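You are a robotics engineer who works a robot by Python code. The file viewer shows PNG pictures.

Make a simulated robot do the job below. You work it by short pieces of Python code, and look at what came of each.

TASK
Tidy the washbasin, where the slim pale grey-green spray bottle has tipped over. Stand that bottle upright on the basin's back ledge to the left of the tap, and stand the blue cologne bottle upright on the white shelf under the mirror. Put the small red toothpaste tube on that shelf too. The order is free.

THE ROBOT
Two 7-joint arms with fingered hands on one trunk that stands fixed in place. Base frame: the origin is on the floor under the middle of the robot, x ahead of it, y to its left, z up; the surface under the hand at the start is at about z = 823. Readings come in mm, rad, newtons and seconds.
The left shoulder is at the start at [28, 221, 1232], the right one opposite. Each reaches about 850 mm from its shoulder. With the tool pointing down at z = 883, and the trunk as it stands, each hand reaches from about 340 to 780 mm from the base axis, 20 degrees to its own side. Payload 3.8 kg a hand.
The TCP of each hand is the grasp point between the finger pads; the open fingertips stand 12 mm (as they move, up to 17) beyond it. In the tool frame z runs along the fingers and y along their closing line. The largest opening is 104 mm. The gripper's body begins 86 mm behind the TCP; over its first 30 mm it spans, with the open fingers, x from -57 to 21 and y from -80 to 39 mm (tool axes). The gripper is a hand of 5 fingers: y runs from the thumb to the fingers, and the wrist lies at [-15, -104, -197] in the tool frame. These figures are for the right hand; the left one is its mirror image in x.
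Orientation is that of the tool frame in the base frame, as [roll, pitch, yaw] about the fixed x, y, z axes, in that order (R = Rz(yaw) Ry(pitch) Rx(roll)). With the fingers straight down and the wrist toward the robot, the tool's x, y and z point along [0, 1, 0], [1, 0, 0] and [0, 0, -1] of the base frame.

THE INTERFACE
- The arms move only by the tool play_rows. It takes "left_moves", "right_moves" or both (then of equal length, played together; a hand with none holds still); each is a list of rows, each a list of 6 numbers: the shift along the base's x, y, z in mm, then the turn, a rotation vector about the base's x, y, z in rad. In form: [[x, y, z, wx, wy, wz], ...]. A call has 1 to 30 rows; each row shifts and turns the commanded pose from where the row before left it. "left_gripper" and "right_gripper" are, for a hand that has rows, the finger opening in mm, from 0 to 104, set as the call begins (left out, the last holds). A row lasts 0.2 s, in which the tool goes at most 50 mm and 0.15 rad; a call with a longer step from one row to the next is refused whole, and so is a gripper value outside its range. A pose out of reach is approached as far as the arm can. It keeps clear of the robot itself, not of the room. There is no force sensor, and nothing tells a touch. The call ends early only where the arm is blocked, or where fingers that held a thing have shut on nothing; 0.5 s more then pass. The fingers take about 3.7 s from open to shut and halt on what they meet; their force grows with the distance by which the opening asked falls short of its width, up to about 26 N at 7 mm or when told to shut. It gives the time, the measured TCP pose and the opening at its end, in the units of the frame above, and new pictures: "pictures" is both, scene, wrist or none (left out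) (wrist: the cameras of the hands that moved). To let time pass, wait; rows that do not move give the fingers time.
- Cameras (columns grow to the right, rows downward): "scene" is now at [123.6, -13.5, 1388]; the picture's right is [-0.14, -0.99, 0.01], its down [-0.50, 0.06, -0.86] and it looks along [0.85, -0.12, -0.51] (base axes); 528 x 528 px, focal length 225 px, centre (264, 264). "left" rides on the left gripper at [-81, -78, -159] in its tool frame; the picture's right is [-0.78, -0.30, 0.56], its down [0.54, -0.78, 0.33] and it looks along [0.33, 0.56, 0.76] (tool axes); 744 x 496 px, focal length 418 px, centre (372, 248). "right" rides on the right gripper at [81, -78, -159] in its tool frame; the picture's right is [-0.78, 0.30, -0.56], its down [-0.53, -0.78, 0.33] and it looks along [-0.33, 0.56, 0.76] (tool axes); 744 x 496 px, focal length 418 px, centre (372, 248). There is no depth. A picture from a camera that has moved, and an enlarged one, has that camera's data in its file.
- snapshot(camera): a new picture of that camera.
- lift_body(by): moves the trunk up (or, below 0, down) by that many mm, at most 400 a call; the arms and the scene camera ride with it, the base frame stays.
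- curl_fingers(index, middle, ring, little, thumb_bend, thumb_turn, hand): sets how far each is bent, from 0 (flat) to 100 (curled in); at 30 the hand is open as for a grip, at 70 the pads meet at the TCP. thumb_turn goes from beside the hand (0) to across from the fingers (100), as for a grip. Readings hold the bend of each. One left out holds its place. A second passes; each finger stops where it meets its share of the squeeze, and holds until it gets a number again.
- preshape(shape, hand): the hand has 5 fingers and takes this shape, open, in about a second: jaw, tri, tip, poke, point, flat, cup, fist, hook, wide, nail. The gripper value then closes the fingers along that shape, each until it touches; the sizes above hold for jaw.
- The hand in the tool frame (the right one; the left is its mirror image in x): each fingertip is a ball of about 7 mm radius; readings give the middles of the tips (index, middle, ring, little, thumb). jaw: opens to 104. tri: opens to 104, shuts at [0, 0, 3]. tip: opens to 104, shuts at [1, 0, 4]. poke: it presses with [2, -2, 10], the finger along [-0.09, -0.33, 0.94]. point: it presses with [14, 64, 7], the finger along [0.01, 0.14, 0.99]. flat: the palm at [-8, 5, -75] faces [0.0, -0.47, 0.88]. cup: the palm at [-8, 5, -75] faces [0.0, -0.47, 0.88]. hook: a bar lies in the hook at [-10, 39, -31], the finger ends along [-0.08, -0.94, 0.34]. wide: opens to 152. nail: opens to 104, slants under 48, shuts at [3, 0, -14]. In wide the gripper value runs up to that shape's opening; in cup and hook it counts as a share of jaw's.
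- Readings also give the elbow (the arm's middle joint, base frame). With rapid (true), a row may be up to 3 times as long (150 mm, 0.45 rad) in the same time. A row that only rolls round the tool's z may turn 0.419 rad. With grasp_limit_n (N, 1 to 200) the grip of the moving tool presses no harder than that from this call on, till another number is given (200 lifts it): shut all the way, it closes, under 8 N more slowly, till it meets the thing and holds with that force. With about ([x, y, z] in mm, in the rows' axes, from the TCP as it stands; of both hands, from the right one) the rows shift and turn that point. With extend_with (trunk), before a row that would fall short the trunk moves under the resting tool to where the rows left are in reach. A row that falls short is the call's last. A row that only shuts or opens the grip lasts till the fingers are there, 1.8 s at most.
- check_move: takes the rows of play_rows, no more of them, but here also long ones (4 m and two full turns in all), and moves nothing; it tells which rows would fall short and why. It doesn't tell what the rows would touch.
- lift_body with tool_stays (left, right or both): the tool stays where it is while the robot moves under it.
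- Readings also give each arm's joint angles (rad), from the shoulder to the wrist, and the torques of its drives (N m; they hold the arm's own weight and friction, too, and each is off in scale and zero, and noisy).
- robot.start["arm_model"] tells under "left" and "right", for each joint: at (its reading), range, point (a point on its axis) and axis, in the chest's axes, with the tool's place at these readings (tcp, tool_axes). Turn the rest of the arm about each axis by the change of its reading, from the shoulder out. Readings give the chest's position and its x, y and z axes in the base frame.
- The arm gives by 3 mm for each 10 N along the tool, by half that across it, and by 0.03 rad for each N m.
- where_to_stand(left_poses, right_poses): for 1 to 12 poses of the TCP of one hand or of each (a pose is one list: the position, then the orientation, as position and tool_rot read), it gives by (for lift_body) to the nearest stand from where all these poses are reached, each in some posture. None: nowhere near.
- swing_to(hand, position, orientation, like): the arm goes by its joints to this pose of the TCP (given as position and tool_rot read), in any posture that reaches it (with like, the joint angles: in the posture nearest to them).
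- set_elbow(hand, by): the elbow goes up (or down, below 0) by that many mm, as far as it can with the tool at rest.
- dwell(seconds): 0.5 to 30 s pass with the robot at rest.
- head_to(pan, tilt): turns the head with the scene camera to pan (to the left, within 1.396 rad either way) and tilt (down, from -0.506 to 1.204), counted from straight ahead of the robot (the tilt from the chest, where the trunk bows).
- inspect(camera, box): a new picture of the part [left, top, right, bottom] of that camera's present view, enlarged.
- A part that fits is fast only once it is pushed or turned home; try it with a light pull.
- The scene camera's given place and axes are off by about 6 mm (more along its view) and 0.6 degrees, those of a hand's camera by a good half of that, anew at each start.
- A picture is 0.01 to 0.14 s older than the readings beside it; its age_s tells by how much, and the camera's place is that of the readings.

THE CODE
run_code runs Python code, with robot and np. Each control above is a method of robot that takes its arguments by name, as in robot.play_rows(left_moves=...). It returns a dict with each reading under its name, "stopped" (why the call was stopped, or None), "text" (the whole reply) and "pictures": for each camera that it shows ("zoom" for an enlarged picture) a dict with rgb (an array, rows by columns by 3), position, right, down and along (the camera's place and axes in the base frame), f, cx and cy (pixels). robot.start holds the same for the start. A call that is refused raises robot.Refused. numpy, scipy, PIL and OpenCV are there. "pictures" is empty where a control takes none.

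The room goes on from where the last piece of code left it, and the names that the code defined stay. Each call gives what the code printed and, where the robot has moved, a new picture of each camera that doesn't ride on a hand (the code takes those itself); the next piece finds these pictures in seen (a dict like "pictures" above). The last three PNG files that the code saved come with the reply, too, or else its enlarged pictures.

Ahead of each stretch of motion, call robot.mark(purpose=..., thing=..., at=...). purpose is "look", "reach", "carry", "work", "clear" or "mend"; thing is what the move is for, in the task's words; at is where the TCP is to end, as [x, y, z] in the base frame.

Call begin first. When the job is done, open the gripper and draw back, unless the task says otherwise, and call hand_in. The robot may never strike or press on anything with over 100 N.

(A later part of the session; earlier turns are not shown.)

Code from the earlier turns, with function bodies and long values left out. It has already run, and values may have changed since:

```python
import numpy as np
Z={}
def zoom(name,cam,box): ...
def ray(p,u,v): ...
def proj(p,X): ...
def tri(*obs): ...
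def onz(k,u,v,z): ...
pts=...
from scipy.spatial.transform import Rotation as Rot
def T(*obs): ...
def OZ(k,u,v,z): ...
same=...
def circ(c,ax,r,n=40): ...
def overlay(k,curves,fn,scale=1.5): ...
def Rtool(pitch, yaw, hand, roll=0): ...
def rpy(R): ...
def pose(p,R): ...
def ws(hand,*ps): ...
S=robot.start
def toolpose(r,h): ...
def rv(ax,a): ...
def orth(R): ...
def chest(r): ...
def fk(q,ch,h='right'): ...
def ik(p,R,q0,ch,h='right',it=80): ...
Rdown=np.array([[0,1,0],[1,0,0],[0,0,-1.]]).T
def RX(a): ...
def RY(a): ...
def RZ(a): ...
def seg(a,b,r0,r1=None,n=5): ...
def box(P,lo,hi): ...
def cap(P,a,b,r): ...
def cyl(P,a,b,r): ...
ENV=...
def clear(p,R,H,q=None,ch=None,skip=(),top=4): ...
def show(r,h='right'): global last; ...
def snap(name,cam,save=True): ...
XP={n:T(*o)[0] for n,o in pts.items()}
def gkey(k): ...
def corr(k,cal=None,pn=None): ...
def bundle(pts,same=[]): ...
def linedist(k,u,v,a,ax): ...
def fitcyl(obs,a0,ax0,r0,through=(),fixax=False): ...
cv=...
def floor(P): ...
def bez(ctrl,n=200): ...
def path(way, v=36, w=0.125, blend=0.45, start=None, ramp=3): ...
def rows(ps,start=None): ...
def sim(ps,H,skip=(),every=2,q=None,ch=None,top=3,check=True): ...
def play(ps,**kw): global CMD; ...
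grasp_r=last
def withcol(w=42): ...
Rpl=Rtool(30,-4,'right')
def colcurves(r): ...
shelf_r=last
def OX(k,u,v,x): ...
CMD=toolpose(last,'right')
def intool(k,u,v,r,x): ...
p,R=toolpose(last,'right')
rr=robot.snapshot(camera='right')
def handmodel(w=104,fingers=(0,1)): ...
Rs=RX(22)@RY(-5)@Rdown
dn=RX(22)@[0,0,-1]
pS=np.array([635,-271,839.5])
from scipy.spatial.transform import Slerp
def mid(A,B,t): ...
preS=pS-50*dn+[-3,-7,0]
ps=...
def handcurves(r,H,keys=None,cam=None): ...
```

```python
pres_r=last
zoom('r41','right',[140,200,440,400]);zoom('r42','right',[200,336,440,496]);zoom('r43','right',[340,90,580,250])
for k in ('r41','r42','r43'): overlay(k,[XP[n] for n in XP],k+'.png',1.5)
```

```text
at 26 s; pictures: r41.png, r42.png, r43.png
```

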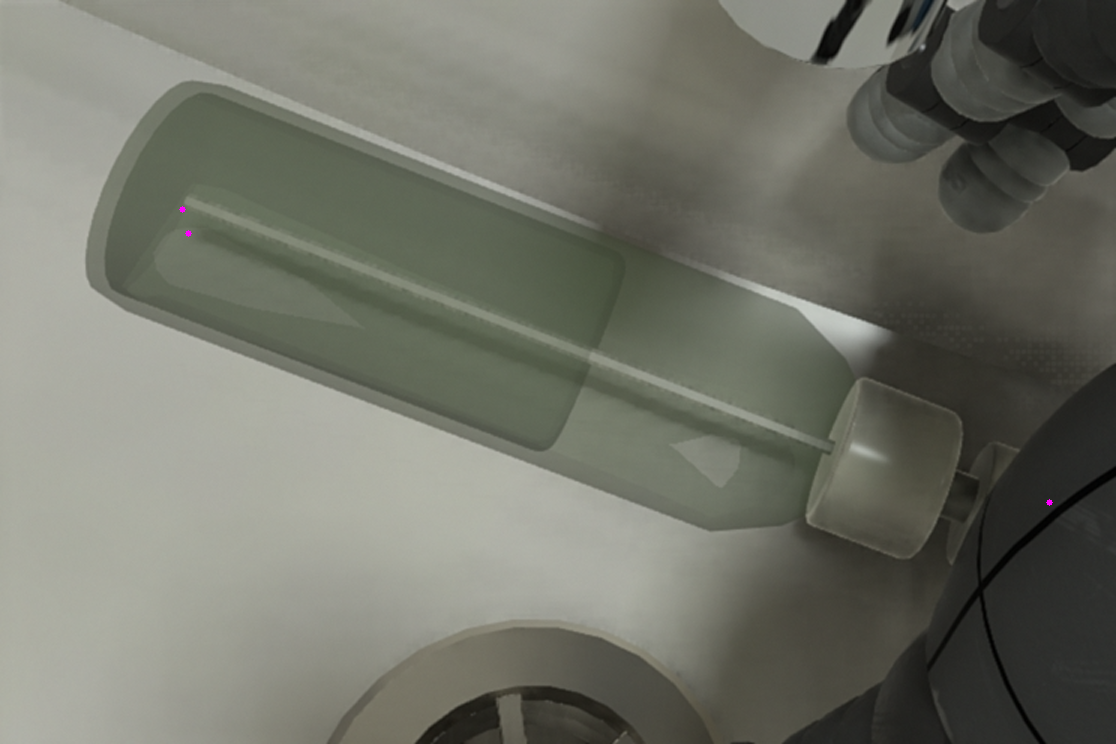

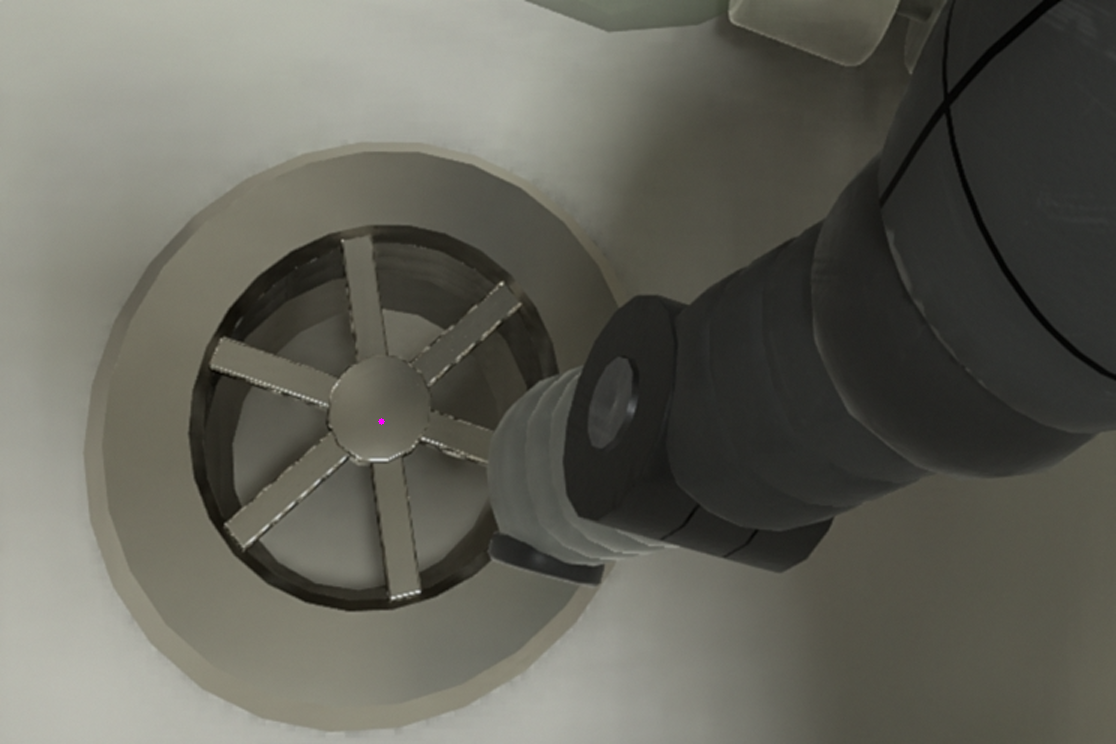

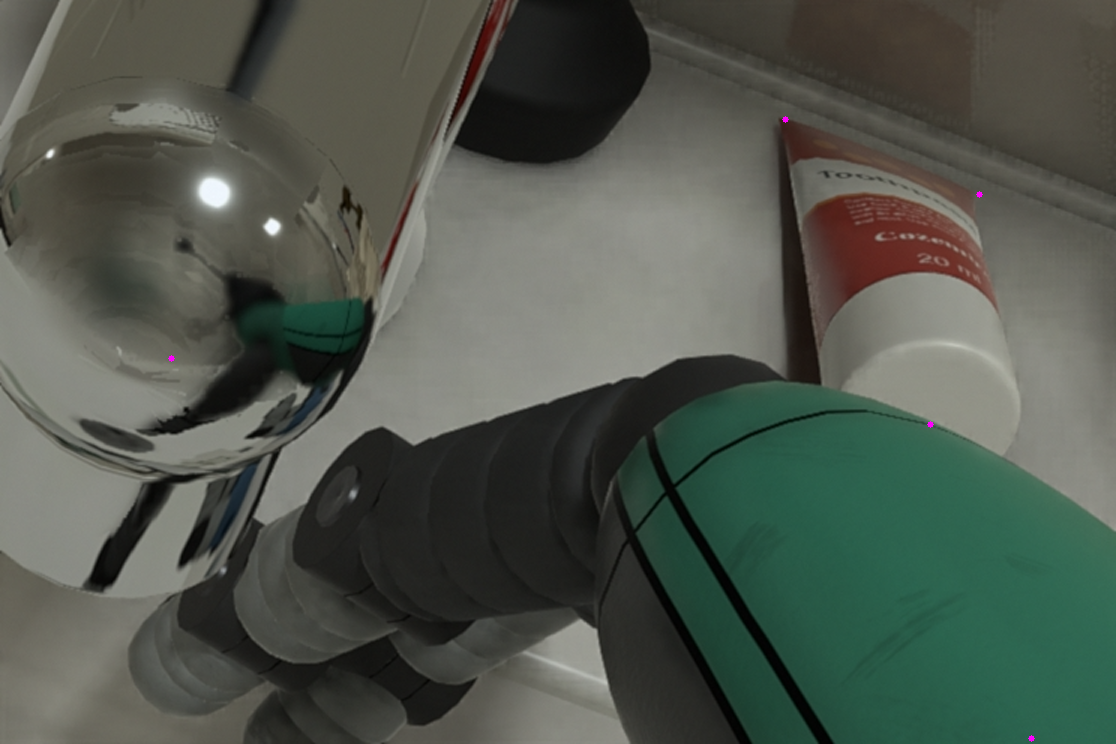

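```python
add={'drain':[('r42',379/1.5,407/1.5),('s40',376/2,880/2),('l40',748/1.4,576/1.4)],
'spray dip end':[('r41',186/1.5,200/1.5),('s40',78/2,718/2),('l40',332/1.4,543/1.4)],
'tube crimp L':[('r43',783/1.5,118/1.5),('r21',63,276),('r32',930/1.5,684/1.5)],
'tube crimp R':[('r43',978/1.5,194/1.5),('r32',946/1.5,613/1.5)],
'tube cap face':[('r21',255,206)],'col top':[('r21',428,130)],
'diff top BL':[('r31',158,403)],'diff top FR':[('r31',462,123)],
'thumb hub':[('r42',610/1.5,401/1.5),('s40',512/2,706/2),('l40',860/1.4,462/1.4)]}
for k,v in add.items(): pts[k]=pts.get(k,[])+v
bundle(pts,same)
p,R=toolpose(last,'right')
print('thumb hub',R.T@(XP['thumb hub']-p))
for n,o in {'ring pip':[('s40',530/2,527/2),('r40',657/1.4,394/1.4),('l40',805/1.4,182/1.4)],'mid pip':[('l40',652/1.4,98/1.4),('r40',640/1.4,290/1.4)],
 'index end':[('s40',355/2,538/2),('r41',893/1.5,117/1.5)],'middle end':[('s40',396/2,553/2),('r41',983/1.5,188/1.5)],'thumb end':[('s40',493/2,768/2),('l40',852/1.4,496/1.4),('r42',560/1.5,470/1.5)]}.items():
    X,e=T(*o);print(n,X,R.T@(X-p),e)
print('mid pip',intool('l40',652/1.4,98/1.4,last,-1))
sa,sax,sr=fitcyl([('r41',230/1.5,88/1.5),('r41',785/1.5,302/1.5),('r41',135/1.5,313/1.5),('r41',700/1.5,527/1.5),('s11',60,392),('s11',235,384),('s11',60,469),('s11',235,461),('l40',300/1.4,489/1.4),('l40',585/1.4,331/1.4),('l40',365/1.4,592/1.4),('l40',665/1.4,431/1.4)],[660,-240,840],[0,1,0],17.5)
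for uv in [(20,95),(250,182),(440,254)]: print('ledge edge',OZ('r40',uv[0]/1.4,uv[1]/1.4,893))
for k,uv in [('r41',(600/1.5,224/1.5)),('r41',(880/1.5,328/1.5)),('r11',(455,470)),('s11',(330,385))]:
    o,d=ray(corr(k),*uv); print('floor line',k,[o+d*(x-o[0])/d[0] for x in (690,695,700)])
```

```text
[[-3.3 -4.8  4.2  3.  -0.2  3.1]
 [ 1.2 -1.5 -2.4  5.1  1.1 -2.6]
 [-0.2  1.2 -1.   3.3 -3.3 -0.9]
 [ 0.1 -0.2 -0.1  1.5  0.9 -1.1]
 [-0.   0.1  0.  -0.5 -0.1  0.1]
 [-0.   0.   0.   0.2 -0.5  0.4]
 [-0.1 -0.1 -0.1  1.  -1.1  1. ]
 [-0.  -0.   0.2  0.3  1.   0.5]
 [ 0.1  0.1 -0.  -0.3 -0.4 -1.3]
 [ 0.1  0.1 -0.1 -0.3 -0.9  0.2]
 [ 0.  -0.  -0.   0.1  0.6 -0.7]
 [-0.1 -0.1  0.1  0.  -0.5  1. ]
 [ 0.  -0.  -0.   0.2  0.6 -0.3]
 [-0.  -0.  -0.   0.  -0.1 -0.4]] 17.41562255077482
col top [ 667.1 -358.3  941.5] [0.4 0.4 0.3 0.4 0.2 0.4 0.1]
spray nozzle [ 660.8 -332.2  845.9] [0.  0.2 0.4 0.2 0.1 0.1]
drain [ 595.5 -274.5  820.2] [0.  0.3 0.3 0.2 0.  0.6 0.1]
tube cap face [ 754.7 -370.   906.4] [0.3 0.4 0.1 0.1 0.3 0.  0.1]
tube crimp L [ 837.7 -353.1  891.9] [0.6 0.2 0.4 0.1 0.1 0.1 0.2 0.3]
tube crimp R [ 836.7 -387.   892.6] [0.8 0.1 0.3 0.1 0.5 0.3 0.1]
spray dip end [ 660.1 -190.4  841.2] [0.6 1.  0.1 0.1 0.3 0.2 0.3 0.1]
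lever tip [ 685.3 -274.1 1045.8] [0.3 0.4 0.1 0.1]
basin back L [845.1  28.3 892.6] [0.8 1.  0.4 2. ]
basin front L [334.4  27.1 889.4] [0.3 0.3 0.6]
bowl back R [ 701.6 -540.2  892.5] [0.1 0.4 0.5]
bowl front R [ 402.  -542.7  891.3] [0.4 1.4 1. ]
knob top [ 782.9 -233.8 1312. ] [0.2 0.2]
jar top [ 791.4  -62.6 1282.7] [0.1 0.1]
shelf L end [ 843.6   -2.5 1232. ] [0.4 0.4]
diff top FL [ 717.4 -410.4 1299. ] [0.4 0.4]
diff top BL [ 779.  -394.7 1299.6] [0.1 0.1 0.1]
diff top FR [ 727.3 -475.1 1299.5] [0.2 0.2 0.2]
diff bot FL [ 712.2 -408.6 1234. ] [0.6 0.6]
towel bar end [350.9 132.3 840.3] [0. 0.]
bowl front L [400.3  -7.9 891.2] [0.4 0.4]
thumb hub [ 581.8 -292.3  903.1] [0.2 0.3 0.2]
thumb hub [  9.4 -50.  -19.2]
ring pip [ 654.1 -329.7  913.6] [-21.4  24.  -36.6] [0.5 2.  1.5]
mid pip [ 700.3 -320.   911.3] [-13.2  69.5 -26.9] [0.8 0.8]
index end [ 685.4 -287.9  889.7] [ 8.5 51.9  3.6] [0.2 0.2]
middle end [ 685.3 -304.2  882.1] [-9.4 51.8  4.6] [0.4 0.4]
thumb end [ 582.  -292.2  879. ] [  0.5 -51.7   3.2] [0.6 0.8 0.5]
mid pip [ -1.   62.  -40.7]
a [ 660.8 -240.   838.6] ax [0.005, 0.999, 0.033] r 18.9 res [-0.4  0.2  0.  -0.2  0.   0.2 -0.2  0.4  0.1 -0.2 -0.1  0.1]
ledge edge [699.9 -76.8 893. ]
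ledge edge [ 699.7 -167.8  893. ]
ledge edge [ 699.4 -245.3  893. ]
floor line r41 [array([ 690. , -248.8,  830.1]), array([ 695. , -247.9,  822.5]), array([ 700. , -246.9,  815. ])]
floor line r41 [array([ 690. , -301. ,  829.8]), array([ 695. , -301.8,  822.2]), array([ 700. , -302.6,  814.7])]
floor line r11 [array([ 690. , -293.3,  828.7]), array([ 695. , -292.9,  823.1]), array([ 700. , -292.6,  817.5])]
floor line s11 [array([ 690. , -344.2,  832. ]), array([ 695. , -347.5,  827.7]), array([ 700. , -350.7,  823.4])]
at 26 s; pictures: none, as the robot has not moved
```

```python
X,e=T(('s40',425/2,513/2),('r43',405/1.5,675/1.5));print('mid dip',R.T@(X-p),e)
X,e=T(('s40',380/2,503/2),('r43',250/1.5,610/1.5));print('idx dip',R.T@(X-p),e)
print([intool('l40',652/1.4,98/1.4,last,x) for x in (-1,-3)])
def handmodel(w=104,fingers=(0,1)):
    H={};W=[0,39,74,104];I=lambda a:np.array([np.interp(w,W,c) for c in np.array(a,float).T])
    pipyz=I([[30,-28],[43,-30],[48,-33],[48,-34]]);dipyz=I([[18,-4],[36,-7.5],[48,-11],[56,-12]]);tipyz=I([[7,4],[27,4.3],[43.6,4.5],[59,3.5]])
    for i,(xm,xt) in enumerate([(10,9),(-10,-9),(-29,-26),(-47,-40)]):
        m=np.array([xm,28,-79. if i<3 else -88])
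        if i in fingers:
            tip=np.r_[xt,tipyz];dip=np.r_[xt,dipyz]+i*np.array([0,5,1]);pip=np.r_[(xm+xt)/2,pipyz]+i*np.array([0,13,-5])
            H['f%d'%i]=np.r_[seg(m,pip,11,9),seg(pip,dip,9,7.5,3),seg(dip,tip,7.5,7,4)]
        else:
            pip=np.array([(xm+xt)/2,[20,28,22,8][i],[-32,-32,-37,-44][i]])
            H['f%d'%i]=np.r_[seg(m,pip,11,9),seg(pip,pip+[0,-25,-5],9,8,3)]
    H['palm']=np.concatenate([seg([x,20,-90],[x*.6-6,-55,-138],15,22,6) for x in (-43,-26,-10,7)])
    t=np.r_[0.5,I([[-8,3],[-29,3],[-44.7,2.7],[-60,2]])];ip=np.r_[0.5,I([[-17,-15],[-36,-15],[-48,-17],[-52,-19]])]
    mc=np.r_[2,I([[-32,-48],[-42,-48],[-48,-50],[-48,-52]])]
    H['thumb']=np.r_[seg([3,-32,-100],mc,20,14,4),seg(mc,ip,12,9,4),seg(ip,t,9,7.5,4)]
    H['wrist']=np.r_[seg([-15,-70,-152],[-15,-85,-172],36,40,2),[[-15,-104,-197,60]]]
    H['cam']=np.r_[seg([15,-78,-162],[81,-80,-163],12,12,5),[[83,-82,-165,27]]]
    return H
for th in (7,10,13):
    Rs2=RX(22)@RY(-th)@Rdown
    for w,pp in ((88,[633,-280,864]),(88,[633,-271,842]),(60,[635,-269.5,838.5]),(32,[638,-268,835])):
        print(th,w,pp,clear(np.array(pp),Rs2,handmodel(w),top=4))
```

```text
mid dip [-10.9  55.6 -11.7] [0.2 0.2]
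idx dip [ 11.3  48.9 -13.5] [0.6 0.6]
[array([ -1. ,  62. , -40.7]), array([ -3. ,  63.3, -38.2])]
7 88 [633, -280, 864] [(3.5, 'ledge', 'f1'), (8.6, 'spout', 'palm'), (9.7, 'spray', 'f1'), (28.3, 'floor', 'thumb')]
7 88 [633, -271, 842] [(-1.5, 'spray', 'f1'), (1.6, 'ledge', 'f1'), (6.2, 'floor', 'thumb'), (13.2, 'spout', 'palm')]
7 60 [635, -269.5, 838.5] [(-13.2, 'spray', 'f1'), (1.0, 'ledge', 'f1'), (4.1, 'floor', 'thumb'), (14.6, 'spout', 'palm')]
7 32 [638, -268, 835] [(-23.7, 'spray', 'f0'), (2.0, 'floor', 'thumb'), (2.5, 'ledge', 'f1'), (16.4, 'spout', 'palm')]
10 88 [633, -280, 864] [(4.8, 'ledge', 'f1'), (8.3, 'spout', 'palm'), (11.4, 'spray', 'f1'), (25.8, 'floor', 'thumb')]
10 88 [633, -271, 842] [(-1.2, 'spray', 'f1'), (2.9, 'ledge', 'f1'), (3.8, 'floor', 'thumb'), (14.9, 'spout', 'palm')]
10 60 [635, -269.5, 838.5] [(-13.5, 'spray', 'f1'), (2.3, 'floor', 'thumb'), (3.6, 'ledge', 'f1'), (16.1, 'spout', 'palm')]
10 32 [638, -268, 835] [(-23.9, 'spray', 'f0'), (0.8, 'floor', 'thumb'), (4.9, 'ledge', 'f1'), (17.5, 'spout', 'palm')]
13 88 [633, -280, 864] [(6.2, 'ledge', 'f1'), (8.6, 'spout', 'palm'), (13.2, 'spray', 'f1'), (23.4, 'floor', 'thumb')]
13 88 [633, -271, 842] [(-0.8, 'spray', 'f1'), (1.3, 'floor', 'thumb'), (4.3, 'ledge', 'f1'), (16.2, 'spout', 'palm')]
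13 60 [635, -269.5, 838.5] [(-13.5, 'spray', 'f1'), (0.5, 'floor', 'thumb'), (6.3, 'ledge', 'f1'), (18.2, 'spout', 'palm')]
13 32 [638, -268, 835] [(-23.2, 'spray', 'f0'), (-0.4, 'floor', 'thumb'), (7.4, 'ledge', 'f1'), (19.3, 'spout', 'palm')]
at 26 s; pictures: none, as the robot has not moved
```

```python
Rs=RX(22)@RY(-10)@Rdown
ps=path([([633.5,-281,862],Rs),([633.5,-271,842],Rs)],v=13,w=0.06,ramp=2)
print(len(ps));play(ps)
cvs=[circ(sa+sax*54,sax,18.5),circ(sa-sax*45,sax,18.5),circ(sa-sax*99,sax,10)]
snap('r50','right',False);overlay('r50',cvs,'a.png',1.4)
zoom('s50','scene',[280,215,380,315]);overlay('s50',cvs,'b.png',1.7)
zoom('l50','left',[549,125,744,255]);overlay('l50',cvs,'c.png',1.2)
```

```text
6
t 27.2 stopped None
   position [633.5, -270.6, 841.4]
   tool_rot [2.967, -0.384, 1.57]
   gripper_width 90.9
   bend [36.0, 36.0, 95.0, 96.0, 35.0, 98.0]
   fingertips [[9.0, 51.3, 3.8], [-9.0, 51.0, 4.1], [-25.0, -7.3, -55.9], [-35.9, -8.2, -62.0], [0.1, -52.5, 1.9]]
   joint angles [0.691, 0.862, -0.482, 1.6, 0.972, -0.843, 0.501]
   joint torques [11.9, 6.04, 5.79, 4.32, 0.13, 0.85, -0.05]
   elbow [178.8, -433.6, 966.5]
   chest [18.1, -0.5, 1133.1] [0.9863, 0.0, -0.1649] left [430.7, -4.4, 1436.2]
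   err [ 0.   0.4 -0.6] [ 0. -0. -0.]
at 27 s; pictures: scene, a.png, b.png, c.png
```

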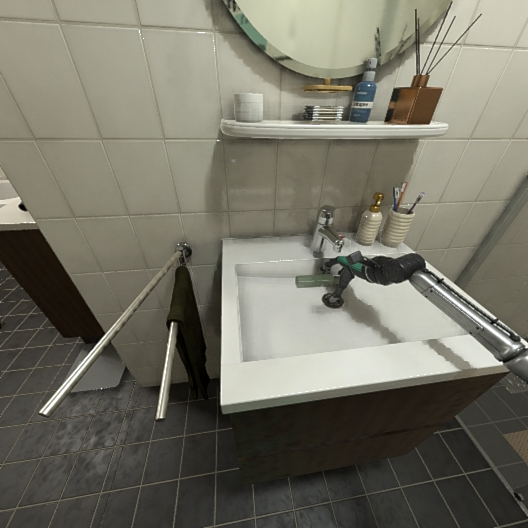

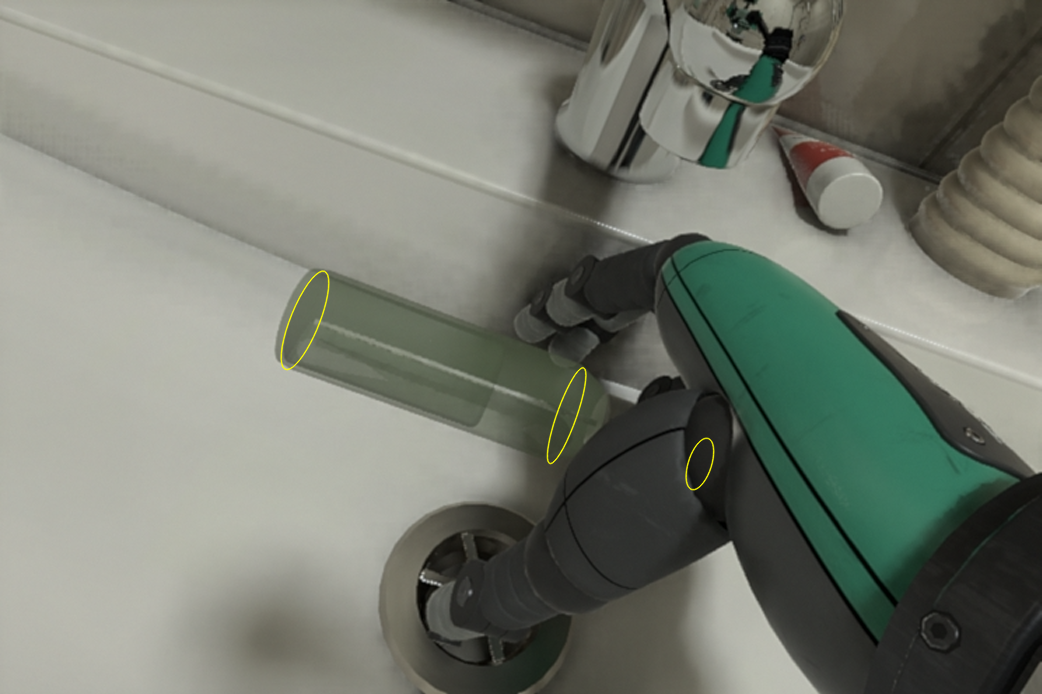

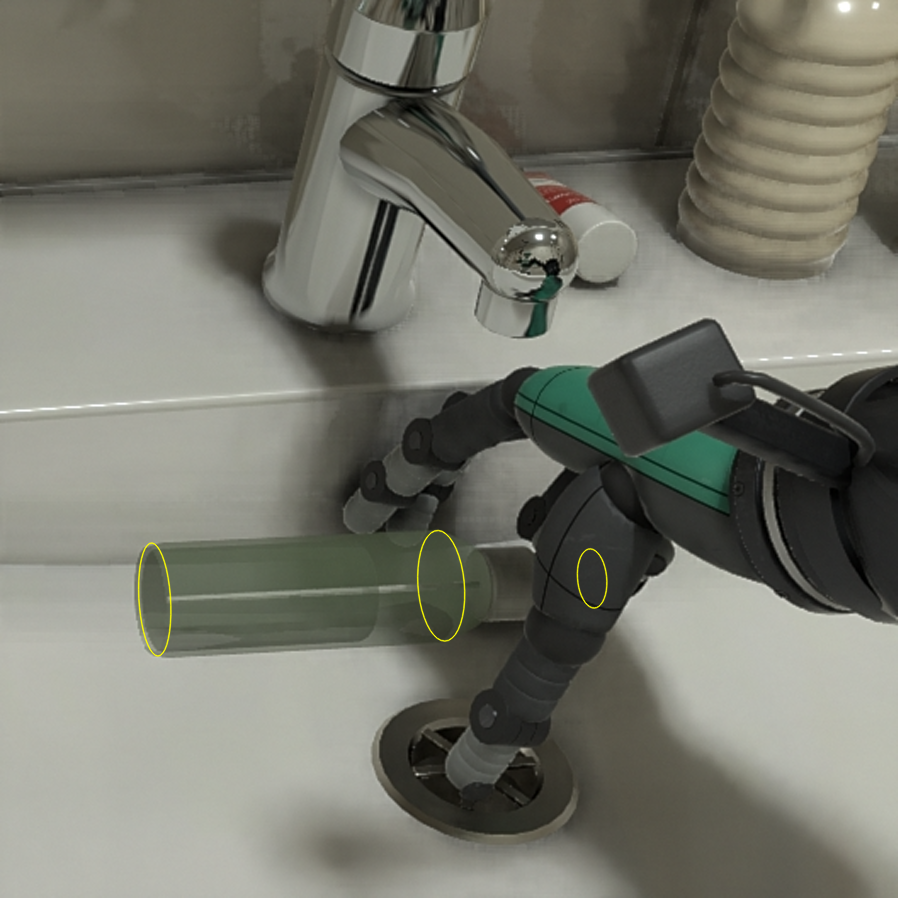

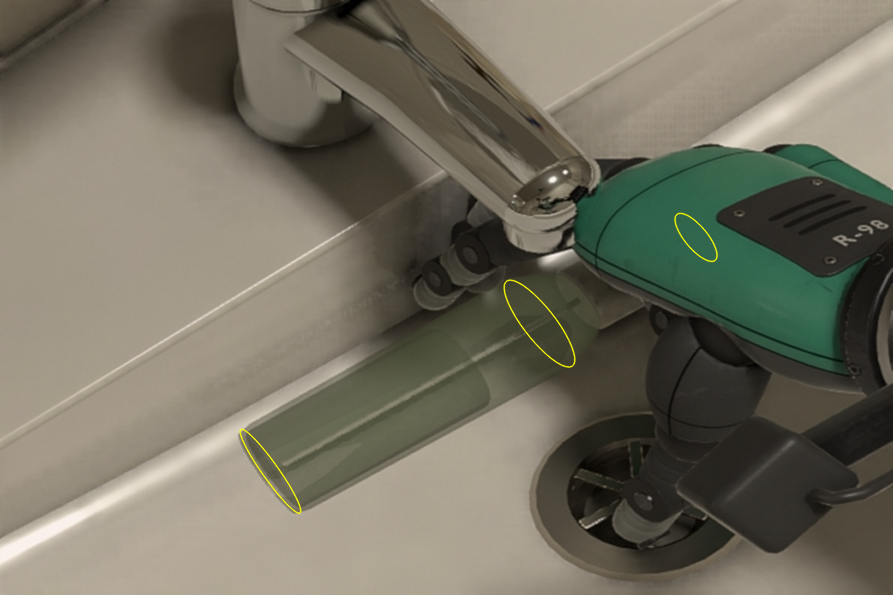

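```python
Rs3=RX(19.5)@RY(-5.5)@Rdown
ps=path([([635,-267.5,834.6],Rs3)],v=1.1,w=0.0125,ramp=1)
print(len(ps))
for i,(p_,R_) in enumerate(ps): print(clear(p_,R_,handmodel(max(33,88-5.6*(i+2))),skip=('spray',),top=3))
ps=ps+[ps[-1]]*(13-len(ps))
play(ps,right_gripper=0,grasp_limit_n=12)
snap('r51','right',False);overlay('r51',cvs,'a.png',1.4)
zoom('s51','scene',[280,215,380,315]);overlay('s51',cvs,'b.png',1.7)
zoom('l51','left',[549,125,744,255]);overlay('l51',cvs,'c.png',1.2)
```

```text
9
[(3.0, 'ledge', 'f1'), (4.1, 'floor', 'thumb'), (14.3, 'spout', 'palm')]
[(2.6, 'ledge', 'f1'), (3.9, 'floor', 'thumb'), (14.0, 'spout', 'palm')]
[(2.6, 'ledge', 'f1'), (3.8, 'floor', 'thumb'), (13.7, 'spout', 'palm')]
[(2.5, 'ledge', 'f1'), (3.5, 'floor', 'thumb'), (13.5, 'spout', 'palm')]
[(2.5, 'ledge', 'f1'), (3.3, 'floor', 'thumb'), (13.4, 'spout', 'palm')]
[(2.6, 'ledge', 'f1'), (2.9, 'floor', 'thumb'), (13.3, 'spout', 'palm')]
[(2.6, 'floor', 'thumb'), (2.6, 'ledge', 'f1'), (13.3, 'spout', 'palm')]
[(2.1, 'floor', 'thumb'), (2.9, 'ledge', 'f1'), (13.4, 'spout', 'palm')]
[(2.1, 'floor', 'thumb'), (4.1, 'ledge', 'f1'), (13.1, 'spout', 'palm')]
t 30.0 stopped None
   position [634.1, -267.7, 836.2]
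   tool_rot [3.038, -0.342, 1.572]
   gripper_width 77.1
   bend [35.0, 39.0, 95.0, 96.0, 44.0, 99.0]
   fingertips [[9.6, 51.6, 3.8], [-8.2, 47.5, 4.1], [-25.0, -7.3, -55.9], [-35.9, -8.2, -62.0], [-0.1, -38.2, 4.1]]
   joint angles [0.759, 0.831, -0.524, 1.548, 0.979, -0.929, 0.463]
   joint torques [11.41, 4.68, 4.59, 3.02, -0.02, 0.69, -0.07]
   elbow [192.8, -425.0, 968.0]
   chest [16.0, -0.2, 1132.1] [0.9865, 0.0, -0.1637] left [428.7, -4.3, 1436.3]
   err [-0.9 -0.2  1.6] [ 0.1 -0.4 -0.1]
at 31 s; pictures: scene, a.png, b.png, c.png
```

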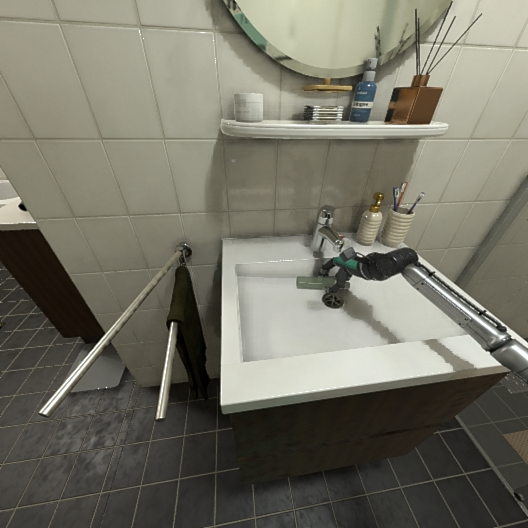

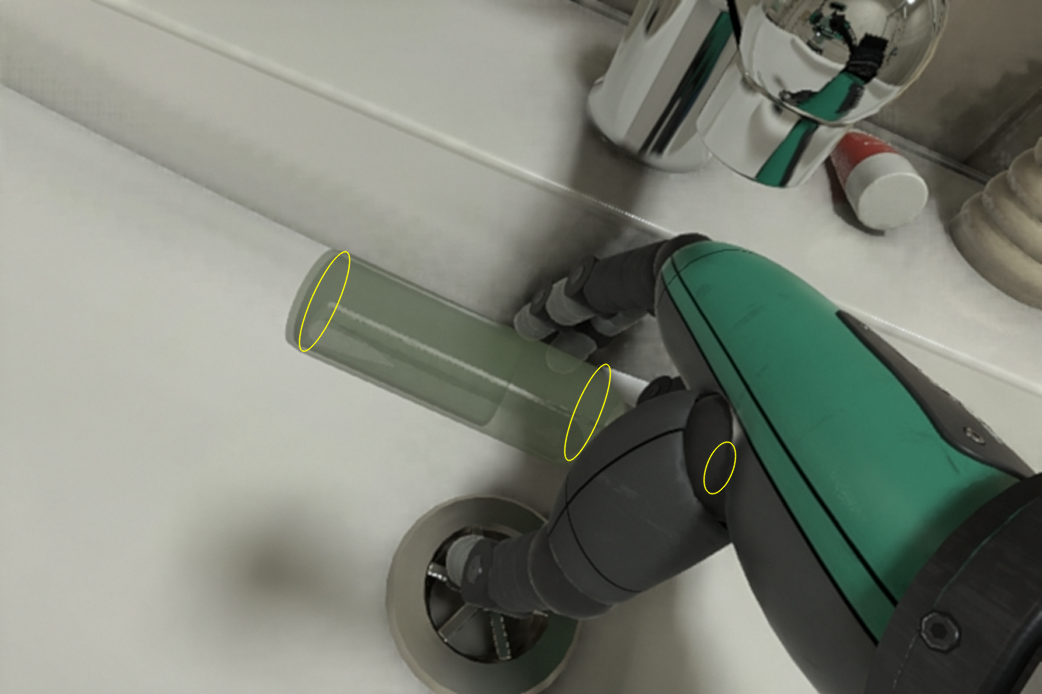

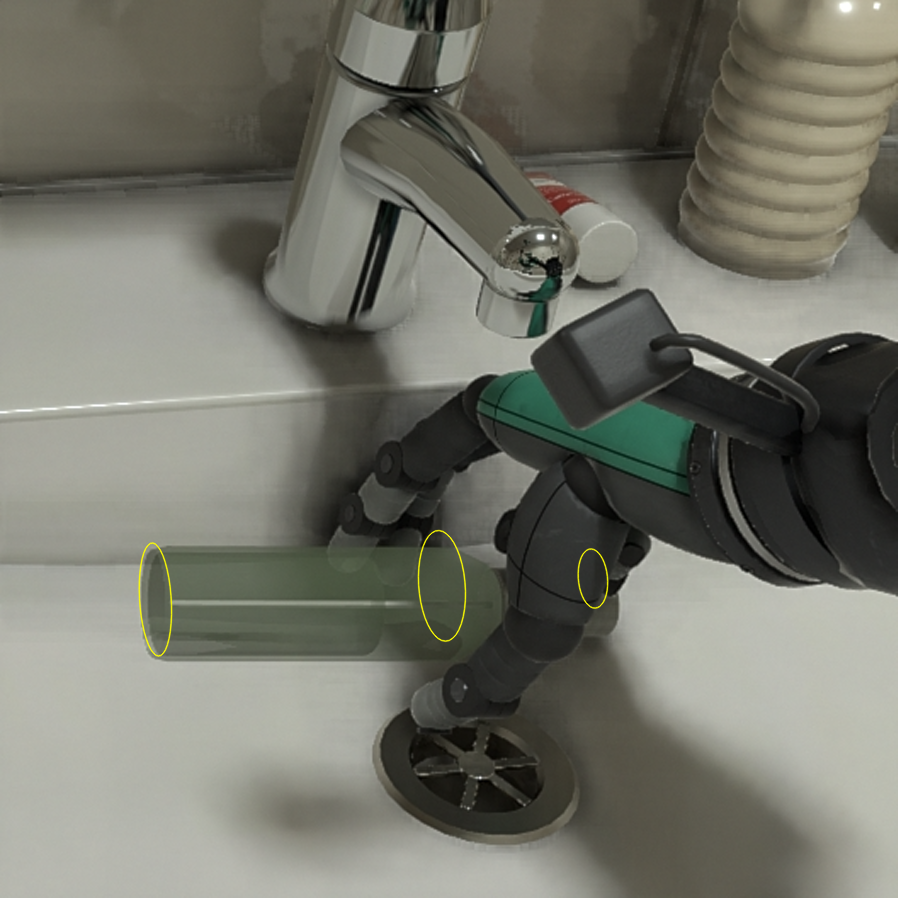

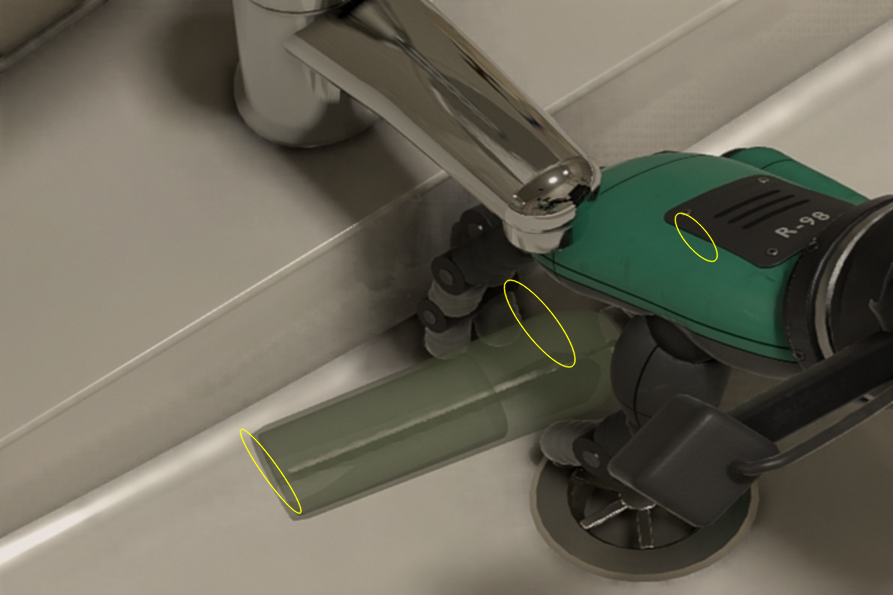

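```python
snap('r52','right',False);overlay('r52',cvs,'a.png',1.4)
zoom('s52','scene',[280,215,380,315]);overlay('s52',cvs,'b.png',1.7)
zoom('l52','left',[549,125,744,255]);overlay('l52',cvs,'c.png',1.2)
```

```text
at 31 s; pictures: a.png, b.png, c.png
```

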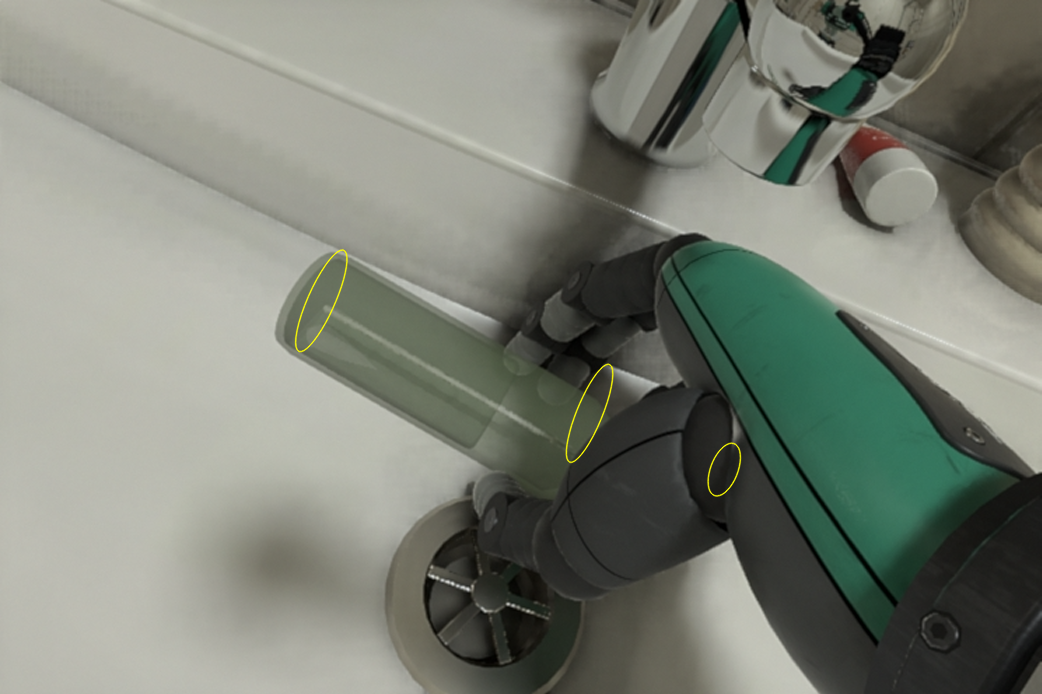

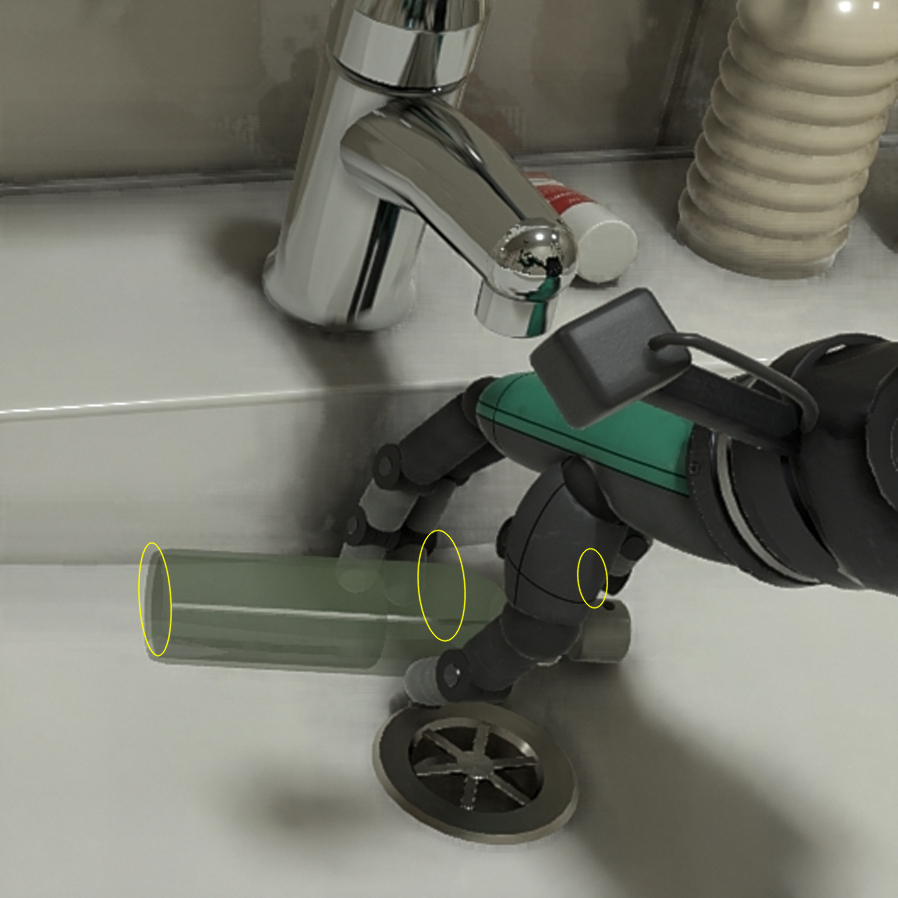

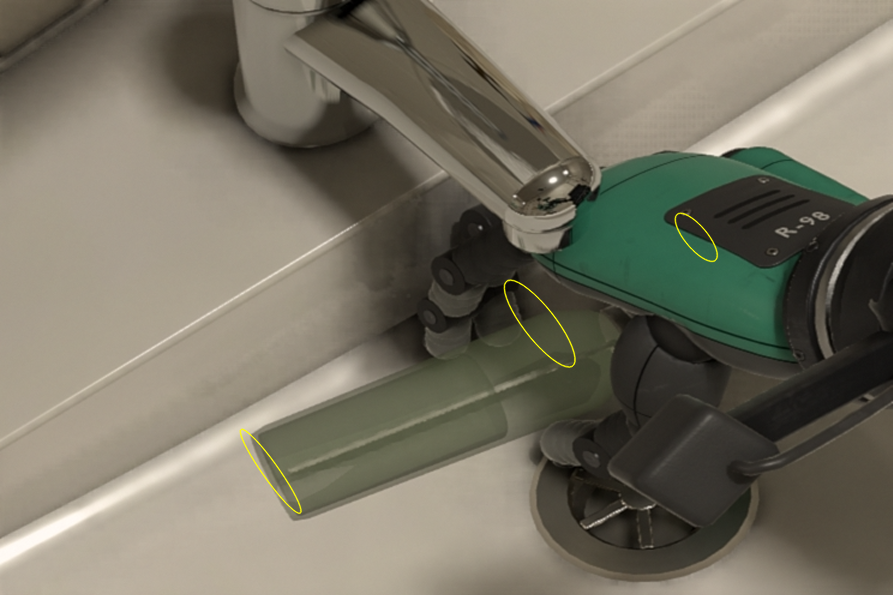

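```python
show(robot.dwell(seconds=0.5))
p,R=toolpose(last,'right');tips=[p+R@np.array(t) for t in last['right_fingertips']];print(np.array(tips))
zoom('r53','right',[180,160,540,400]);overlay('r53',tips,'a.png',1.5)
zoom('s53','scene',[280,235,368,323]);overlay('s53',tips,'b.png',2)
zoom('l53','left',[579,150,729,250]);overlay('l53',tips,'c.png',1.5)
```

```text
t 31.9 stopped None
   position [634.8, -267.7, 834.2]
   tool_rot [3.047, -0.345, 1.57]
   gripper_width 40.4
   bend [50.0, 53.0, 100.0, 100.0, 60.0, 100.0]
   fingertips [[7.9, 32.9, 3.5], [-8.0, 28.9, 2.0], [-24.7, -5.9, -64.0], [-37.1, -6.7, -70.1], [1.3, -15.8, 1.2]]
   joint angles [0.766, 0.826, -0.527, 1.538, 0.984, -0.937, 0.457]
   joint torques [13.22, 5.45, 5.84, 4.83, 0.2, 0.81, -0.05]
   elbow [195.0, -426.6, 968.5]
   chest [17.7, -0.1, 1131.9] [0.9863, 0.0, -0.1649] left [430.6, -5.4, 1435.3]
[[ 667.9 -260.2  836.5]
 [ 663.8 -275.5  832.2]
 [ 622.8 -312.3  885.3]
 [ 621.5 -326.   886.7]
 [ 619.2 -265.6  832.1]]
at 32 s; pictures: scene, a.png, b.png, c.png
```

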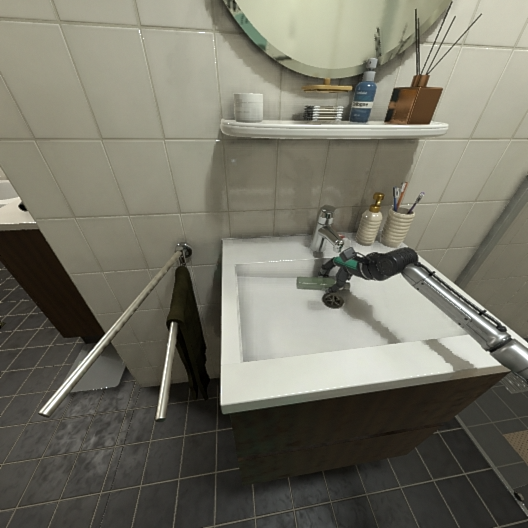

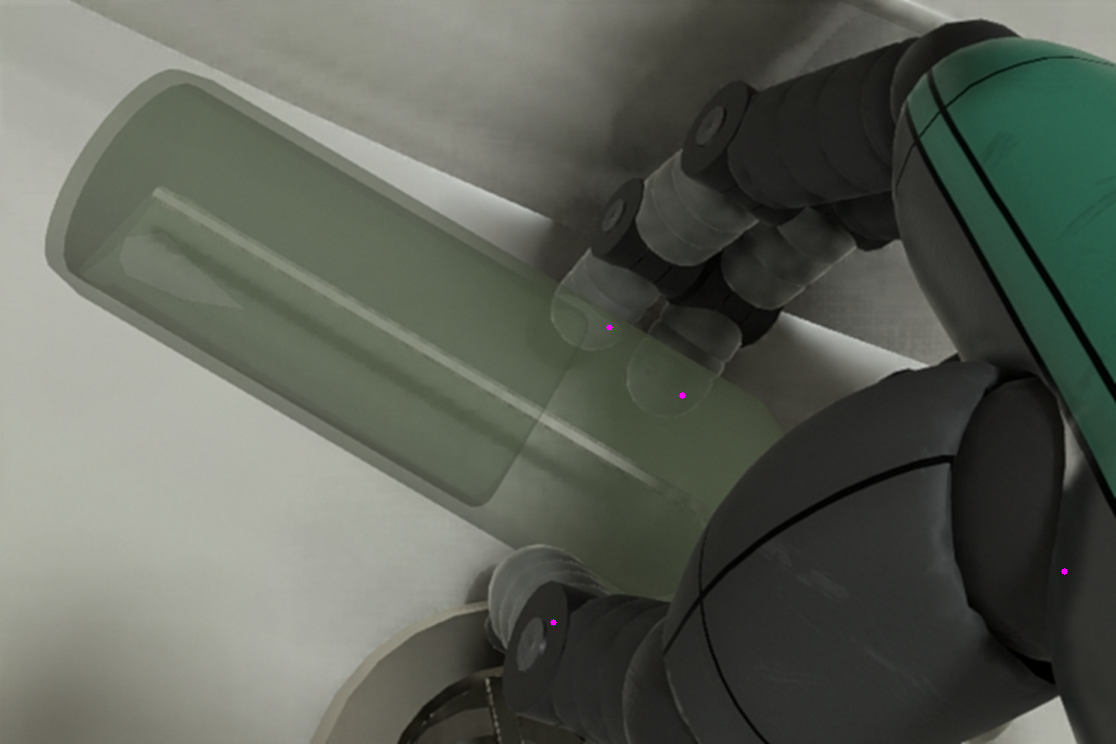

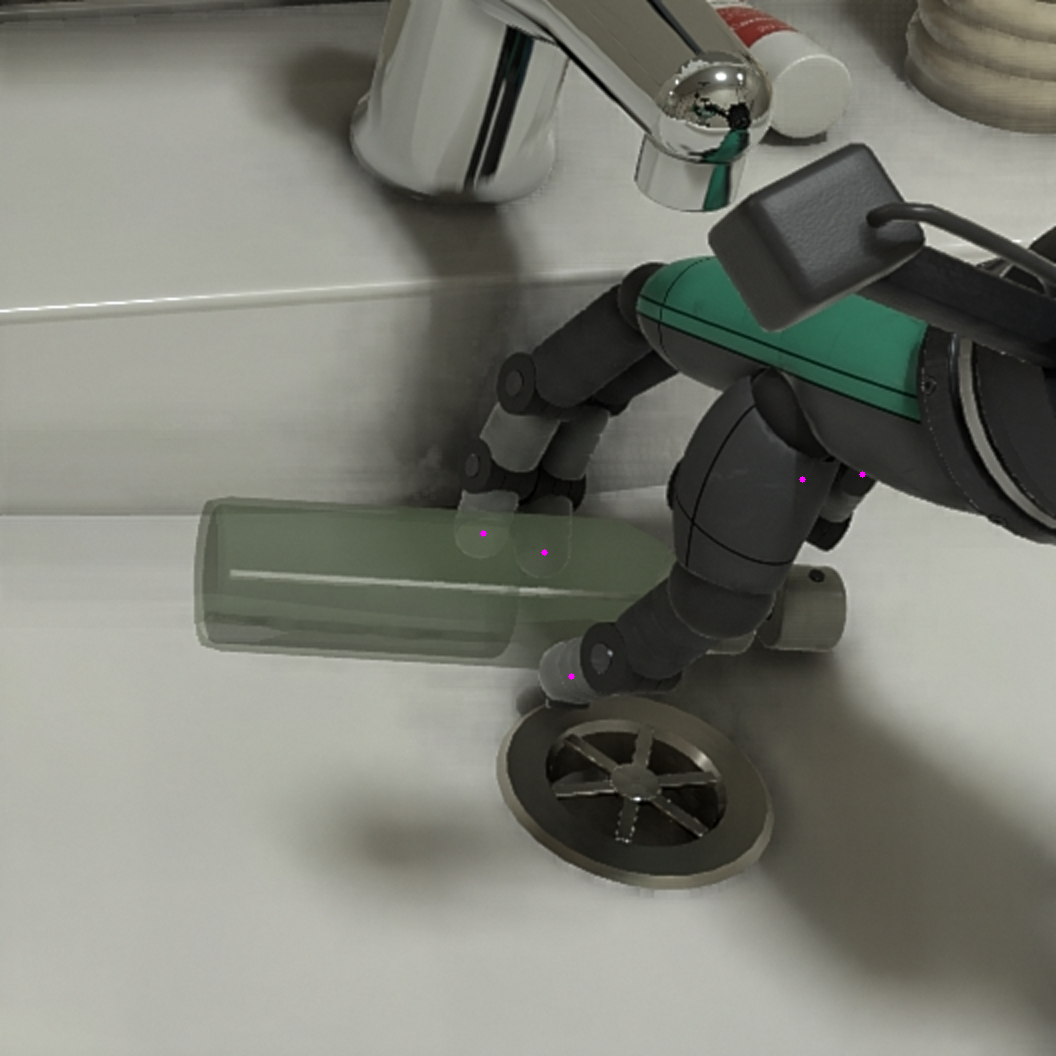

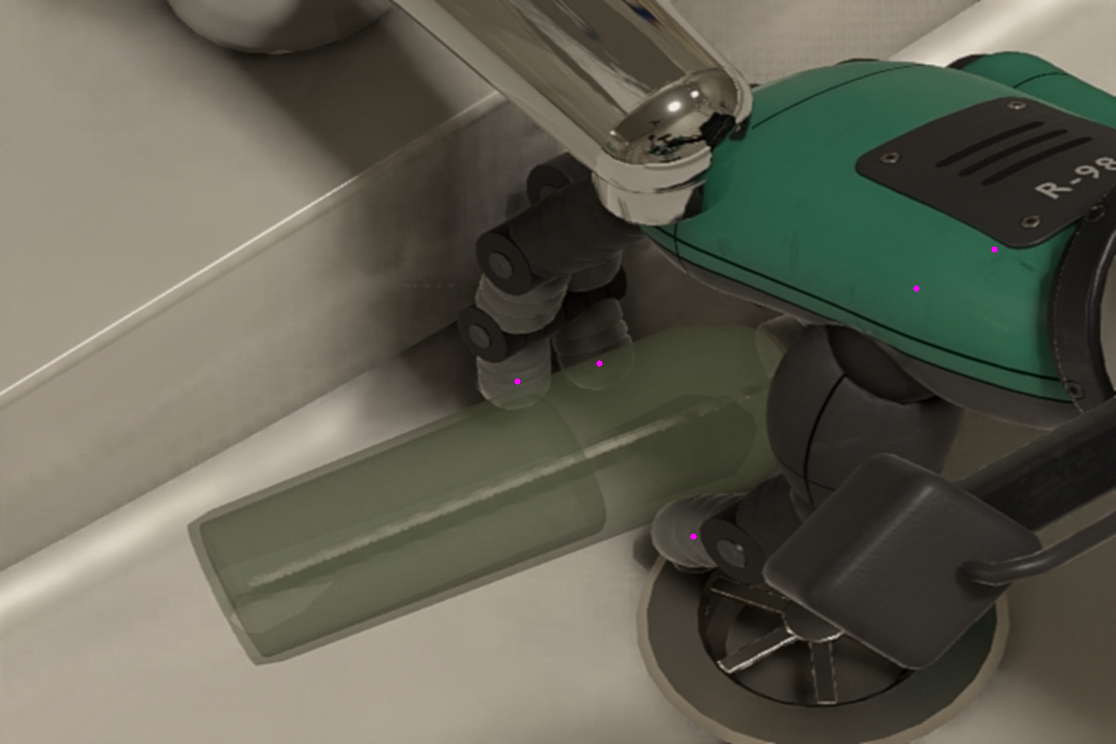

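```python
held_r=last
d0,e0=T(('r53',156/1.5,190/1.5),('s53',230/2,574/2),('l53',249/1.5,585/1.5));print(d0,e0)
a,ax,r_=fitcyl([('r53',225/1.5,92/1.5),('r53',520/1.5,262/1.5),('r53',750/1.5,393/1.5),('r53',95/1.5,302/1.5),('r53',490/1.5,533/1.5),('s53',235/2,497/2),('s53',600/2,517/2),('s53',235/2,651/2),('s53',520/2,667/2),('l53',215/1.5,508/1.5),('l53',465/1.5,408/1.5),('l53',290/1.5,658/1.5),('l53',630/1.5,529/1.5)],[642,-267,838],np.array([.2,.98,0.03]),18.5,[d0])
bot=a+ax*((d0-a)@ax+5.5)
sp_bot=R.T@(bot-p);sp_ax=-R.T@ax;print('bottom in tool',sp_bot,'axis',sp_ax.round(3).tolist())
def spcurves(r):
    p,R=toolpose(r,'right');b=p+R@sp_bot;u=R@sp_ax
    return [circ(b,u,17),circ(b+5*u,u,18.8),circ(b+100*u,u,18.8),circ(b+154*u,u,10),np.array([b+5.5*u,b+115*u])]
overlay('r53',spcurves(last),'a.png',1.2);overlay('l53',spcurves(last),'b.png',1.2)
def withsp(w=36):
    H=handmodel(w);H['obj']=np.r_[seg(sp_bot+18*sp_ax,sp_bot+95*sp_ax,18.7,18.7,7),seg(sp_bot+115*sp_ax,sp_bot+145*sp_ax,12,11,3)];return H
def upright(ax_t,yaw):
    # tool orientation with the held axis vertical and tool z heading at yaw
    f=np.array([0,0,1.])-ax_t*ax_t[2];f/=np.linalg.norm(f)
    return RZ(yaw)@np.stack([f,np.cross(ax_t,f),ax_t])
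Ru=upright(sp_ax,-25);print(Ru.T*100)
pU=np.array([765,-150,893])-Ru@sp_bot;print(pU)
ps=path([(CMD[0]+[-6,-10,26],CMD[1]),([555,-275,900],mid(CMD[1],Ru,0.08)),([560,-190,990],mid(CMD[1],Ru,0.65)),([660,-150,1010],Ru),(pU+[-8,0,22],Ru)],v=36,w=0.13)
print(len(ps));q=sim(ps,withsp(),skip=('spray',))
q,e=ik(pU,Ru,q,chest(last));print(q.round(2).tolist(),e,clear(pU,Ru,handmodel(70),q,chest(last)))
```

```text
[ 654.4 -189.8  843.3] [1.4 1.3 0.6]
a [ 644.2 -267.4  837.4] ax [0.134, 0.989, 0.067] r 18.7 res [ 0.   0.1  0.3 -1.2 -0.3 -0.9  0.1  0.9  0.4  0.4 -0.  -0.2  0.4]
bottom in tool [81.5 18.7 21.8] axis [-0.953, -0.107, -0.283]
[[-30.2   1.7 -95.3]
 [ 39.1  91.4 -10.7]
 [ 86.9 -40.5 -28.3]]
[ 763.3 -159.7  978.8]
22
0 [ 632.6 -271.5  845. ] [0.77, 0.85, -0.52, 1.56, 1.0, -0.95, 0.46]  [(6.4, 'ledge', 'f1'), (7.1, 'spout', 'palm'), (8.8, 'floor', 'obj')]
2 [ 591.3 -276.2  880.7] [0.68, 1.0, -0.45, 1.79, 1.01, -0.99, 0.53]  [(4.8, 'spout', 'f0'), (43.2, 'floor', 'obj'), (51.3, 'ledge', 'f1')]
4 [ 561.4 -262.   911. ] [0.65, 1.1, -0.45, 2.01, 0.91, -1.02, 0.53]  [(7.7, 'spout', 'f1'), (60.4, 'floor', 'obj'), (91.2, 'ledge', 'f1')]
6 [ 557.2 -243.9  932.8] [0.72, 1.09, -0.51, 2.1, 0.78, -1.08, 0.44]  [(30.7, 'spout', 'f1'), (67.9, 'floor', 'obj'), (95.5, 'lever', 'f1')]
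8 [ 558.  -225.5  952.4] [0.8, 1.05, -0.58, 2.17, 0.66, -1.13, 0.32]  [(40.3, 'spout', 'obj'), (73.5, 'floor', 'obj'), (105.6, 'lever', 'obj')]
10 [ 562.9 -207.2  970.9] [0.88, 1.01, -0.67, 2.2, 0.55, -1.17, 0.17]  [(52.7, 'spout', 'obj'), (79.1, 'floor', 'obj'), (95.6, 'lever', 'obj')]
12 [ 575.9 -189.6  986.8] [0.96, 0.95, -0.76, 2.2, 0.45, -1.16, 0.0]  [(72.1, 'spout', 'obj'), (84.3, 'floor', 'obj'), (94.0, 'lever', 'obj')]
14 [ 601.4 -173.5  998.2] [1.03, 0.9, -0.85, 2.13, 0.37, -1.11, -0.19]  [(70.7, 'spout', 'thumb'), (88.0, 'floor', 'obj'), (89.1, 'ledge', 'obj')]
16 [ 640.8 -159.5 1005.1] [1.11, 0.83, -0.94, 2.0, 0.32, -0.99, -0.4]  [(49.7, 'ledge', 'obj'), (69.9, 'spout', 'thumb'), (80.4, 'rimF', 'cam')]
18 [ 705.9 -154.7 1005.6] [1.2, 0.72, -1.01, 1.74, 0.33, -0.81, -0.59]  [(26.1, 'ledge', 'obj'), (71.4, 'tap', 'thumb'), (77.4, 'spout', 'thumb')]
20 [ 748.6 -159.  1001.5] [1.26, 0.64, -1.03, 1.54, 0.38, -0.71, -0.66]  [(22.0, 'ledge', 'obj'), (55.5, 'tap', 'thumb'), (70.0, 'wall', 'f1')]
21 [ 755.3 -159.7 1000.8] [1.27, 0.63, -1.04, 1.5, 0.39, -0.7, -0.68]  [(21.3, 'ledge', 'obj'), (54.5, 'tap', 'thumb'), (63.3, 'wall', 'f1')]
every row is in reach
[1.25, 0.6, -1.04, 1.44, 0.35, -0.65, -0.67] 1.2136435519855953e-05 [(40.5, 'tap', 'thumb'), (48.7, 'wall', 'f1'), (54.4, 'spout', 'thumb'), (64.5, 'ledge', 'f0')]
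at 32 s; pictures: scene, a.png, b.png
```

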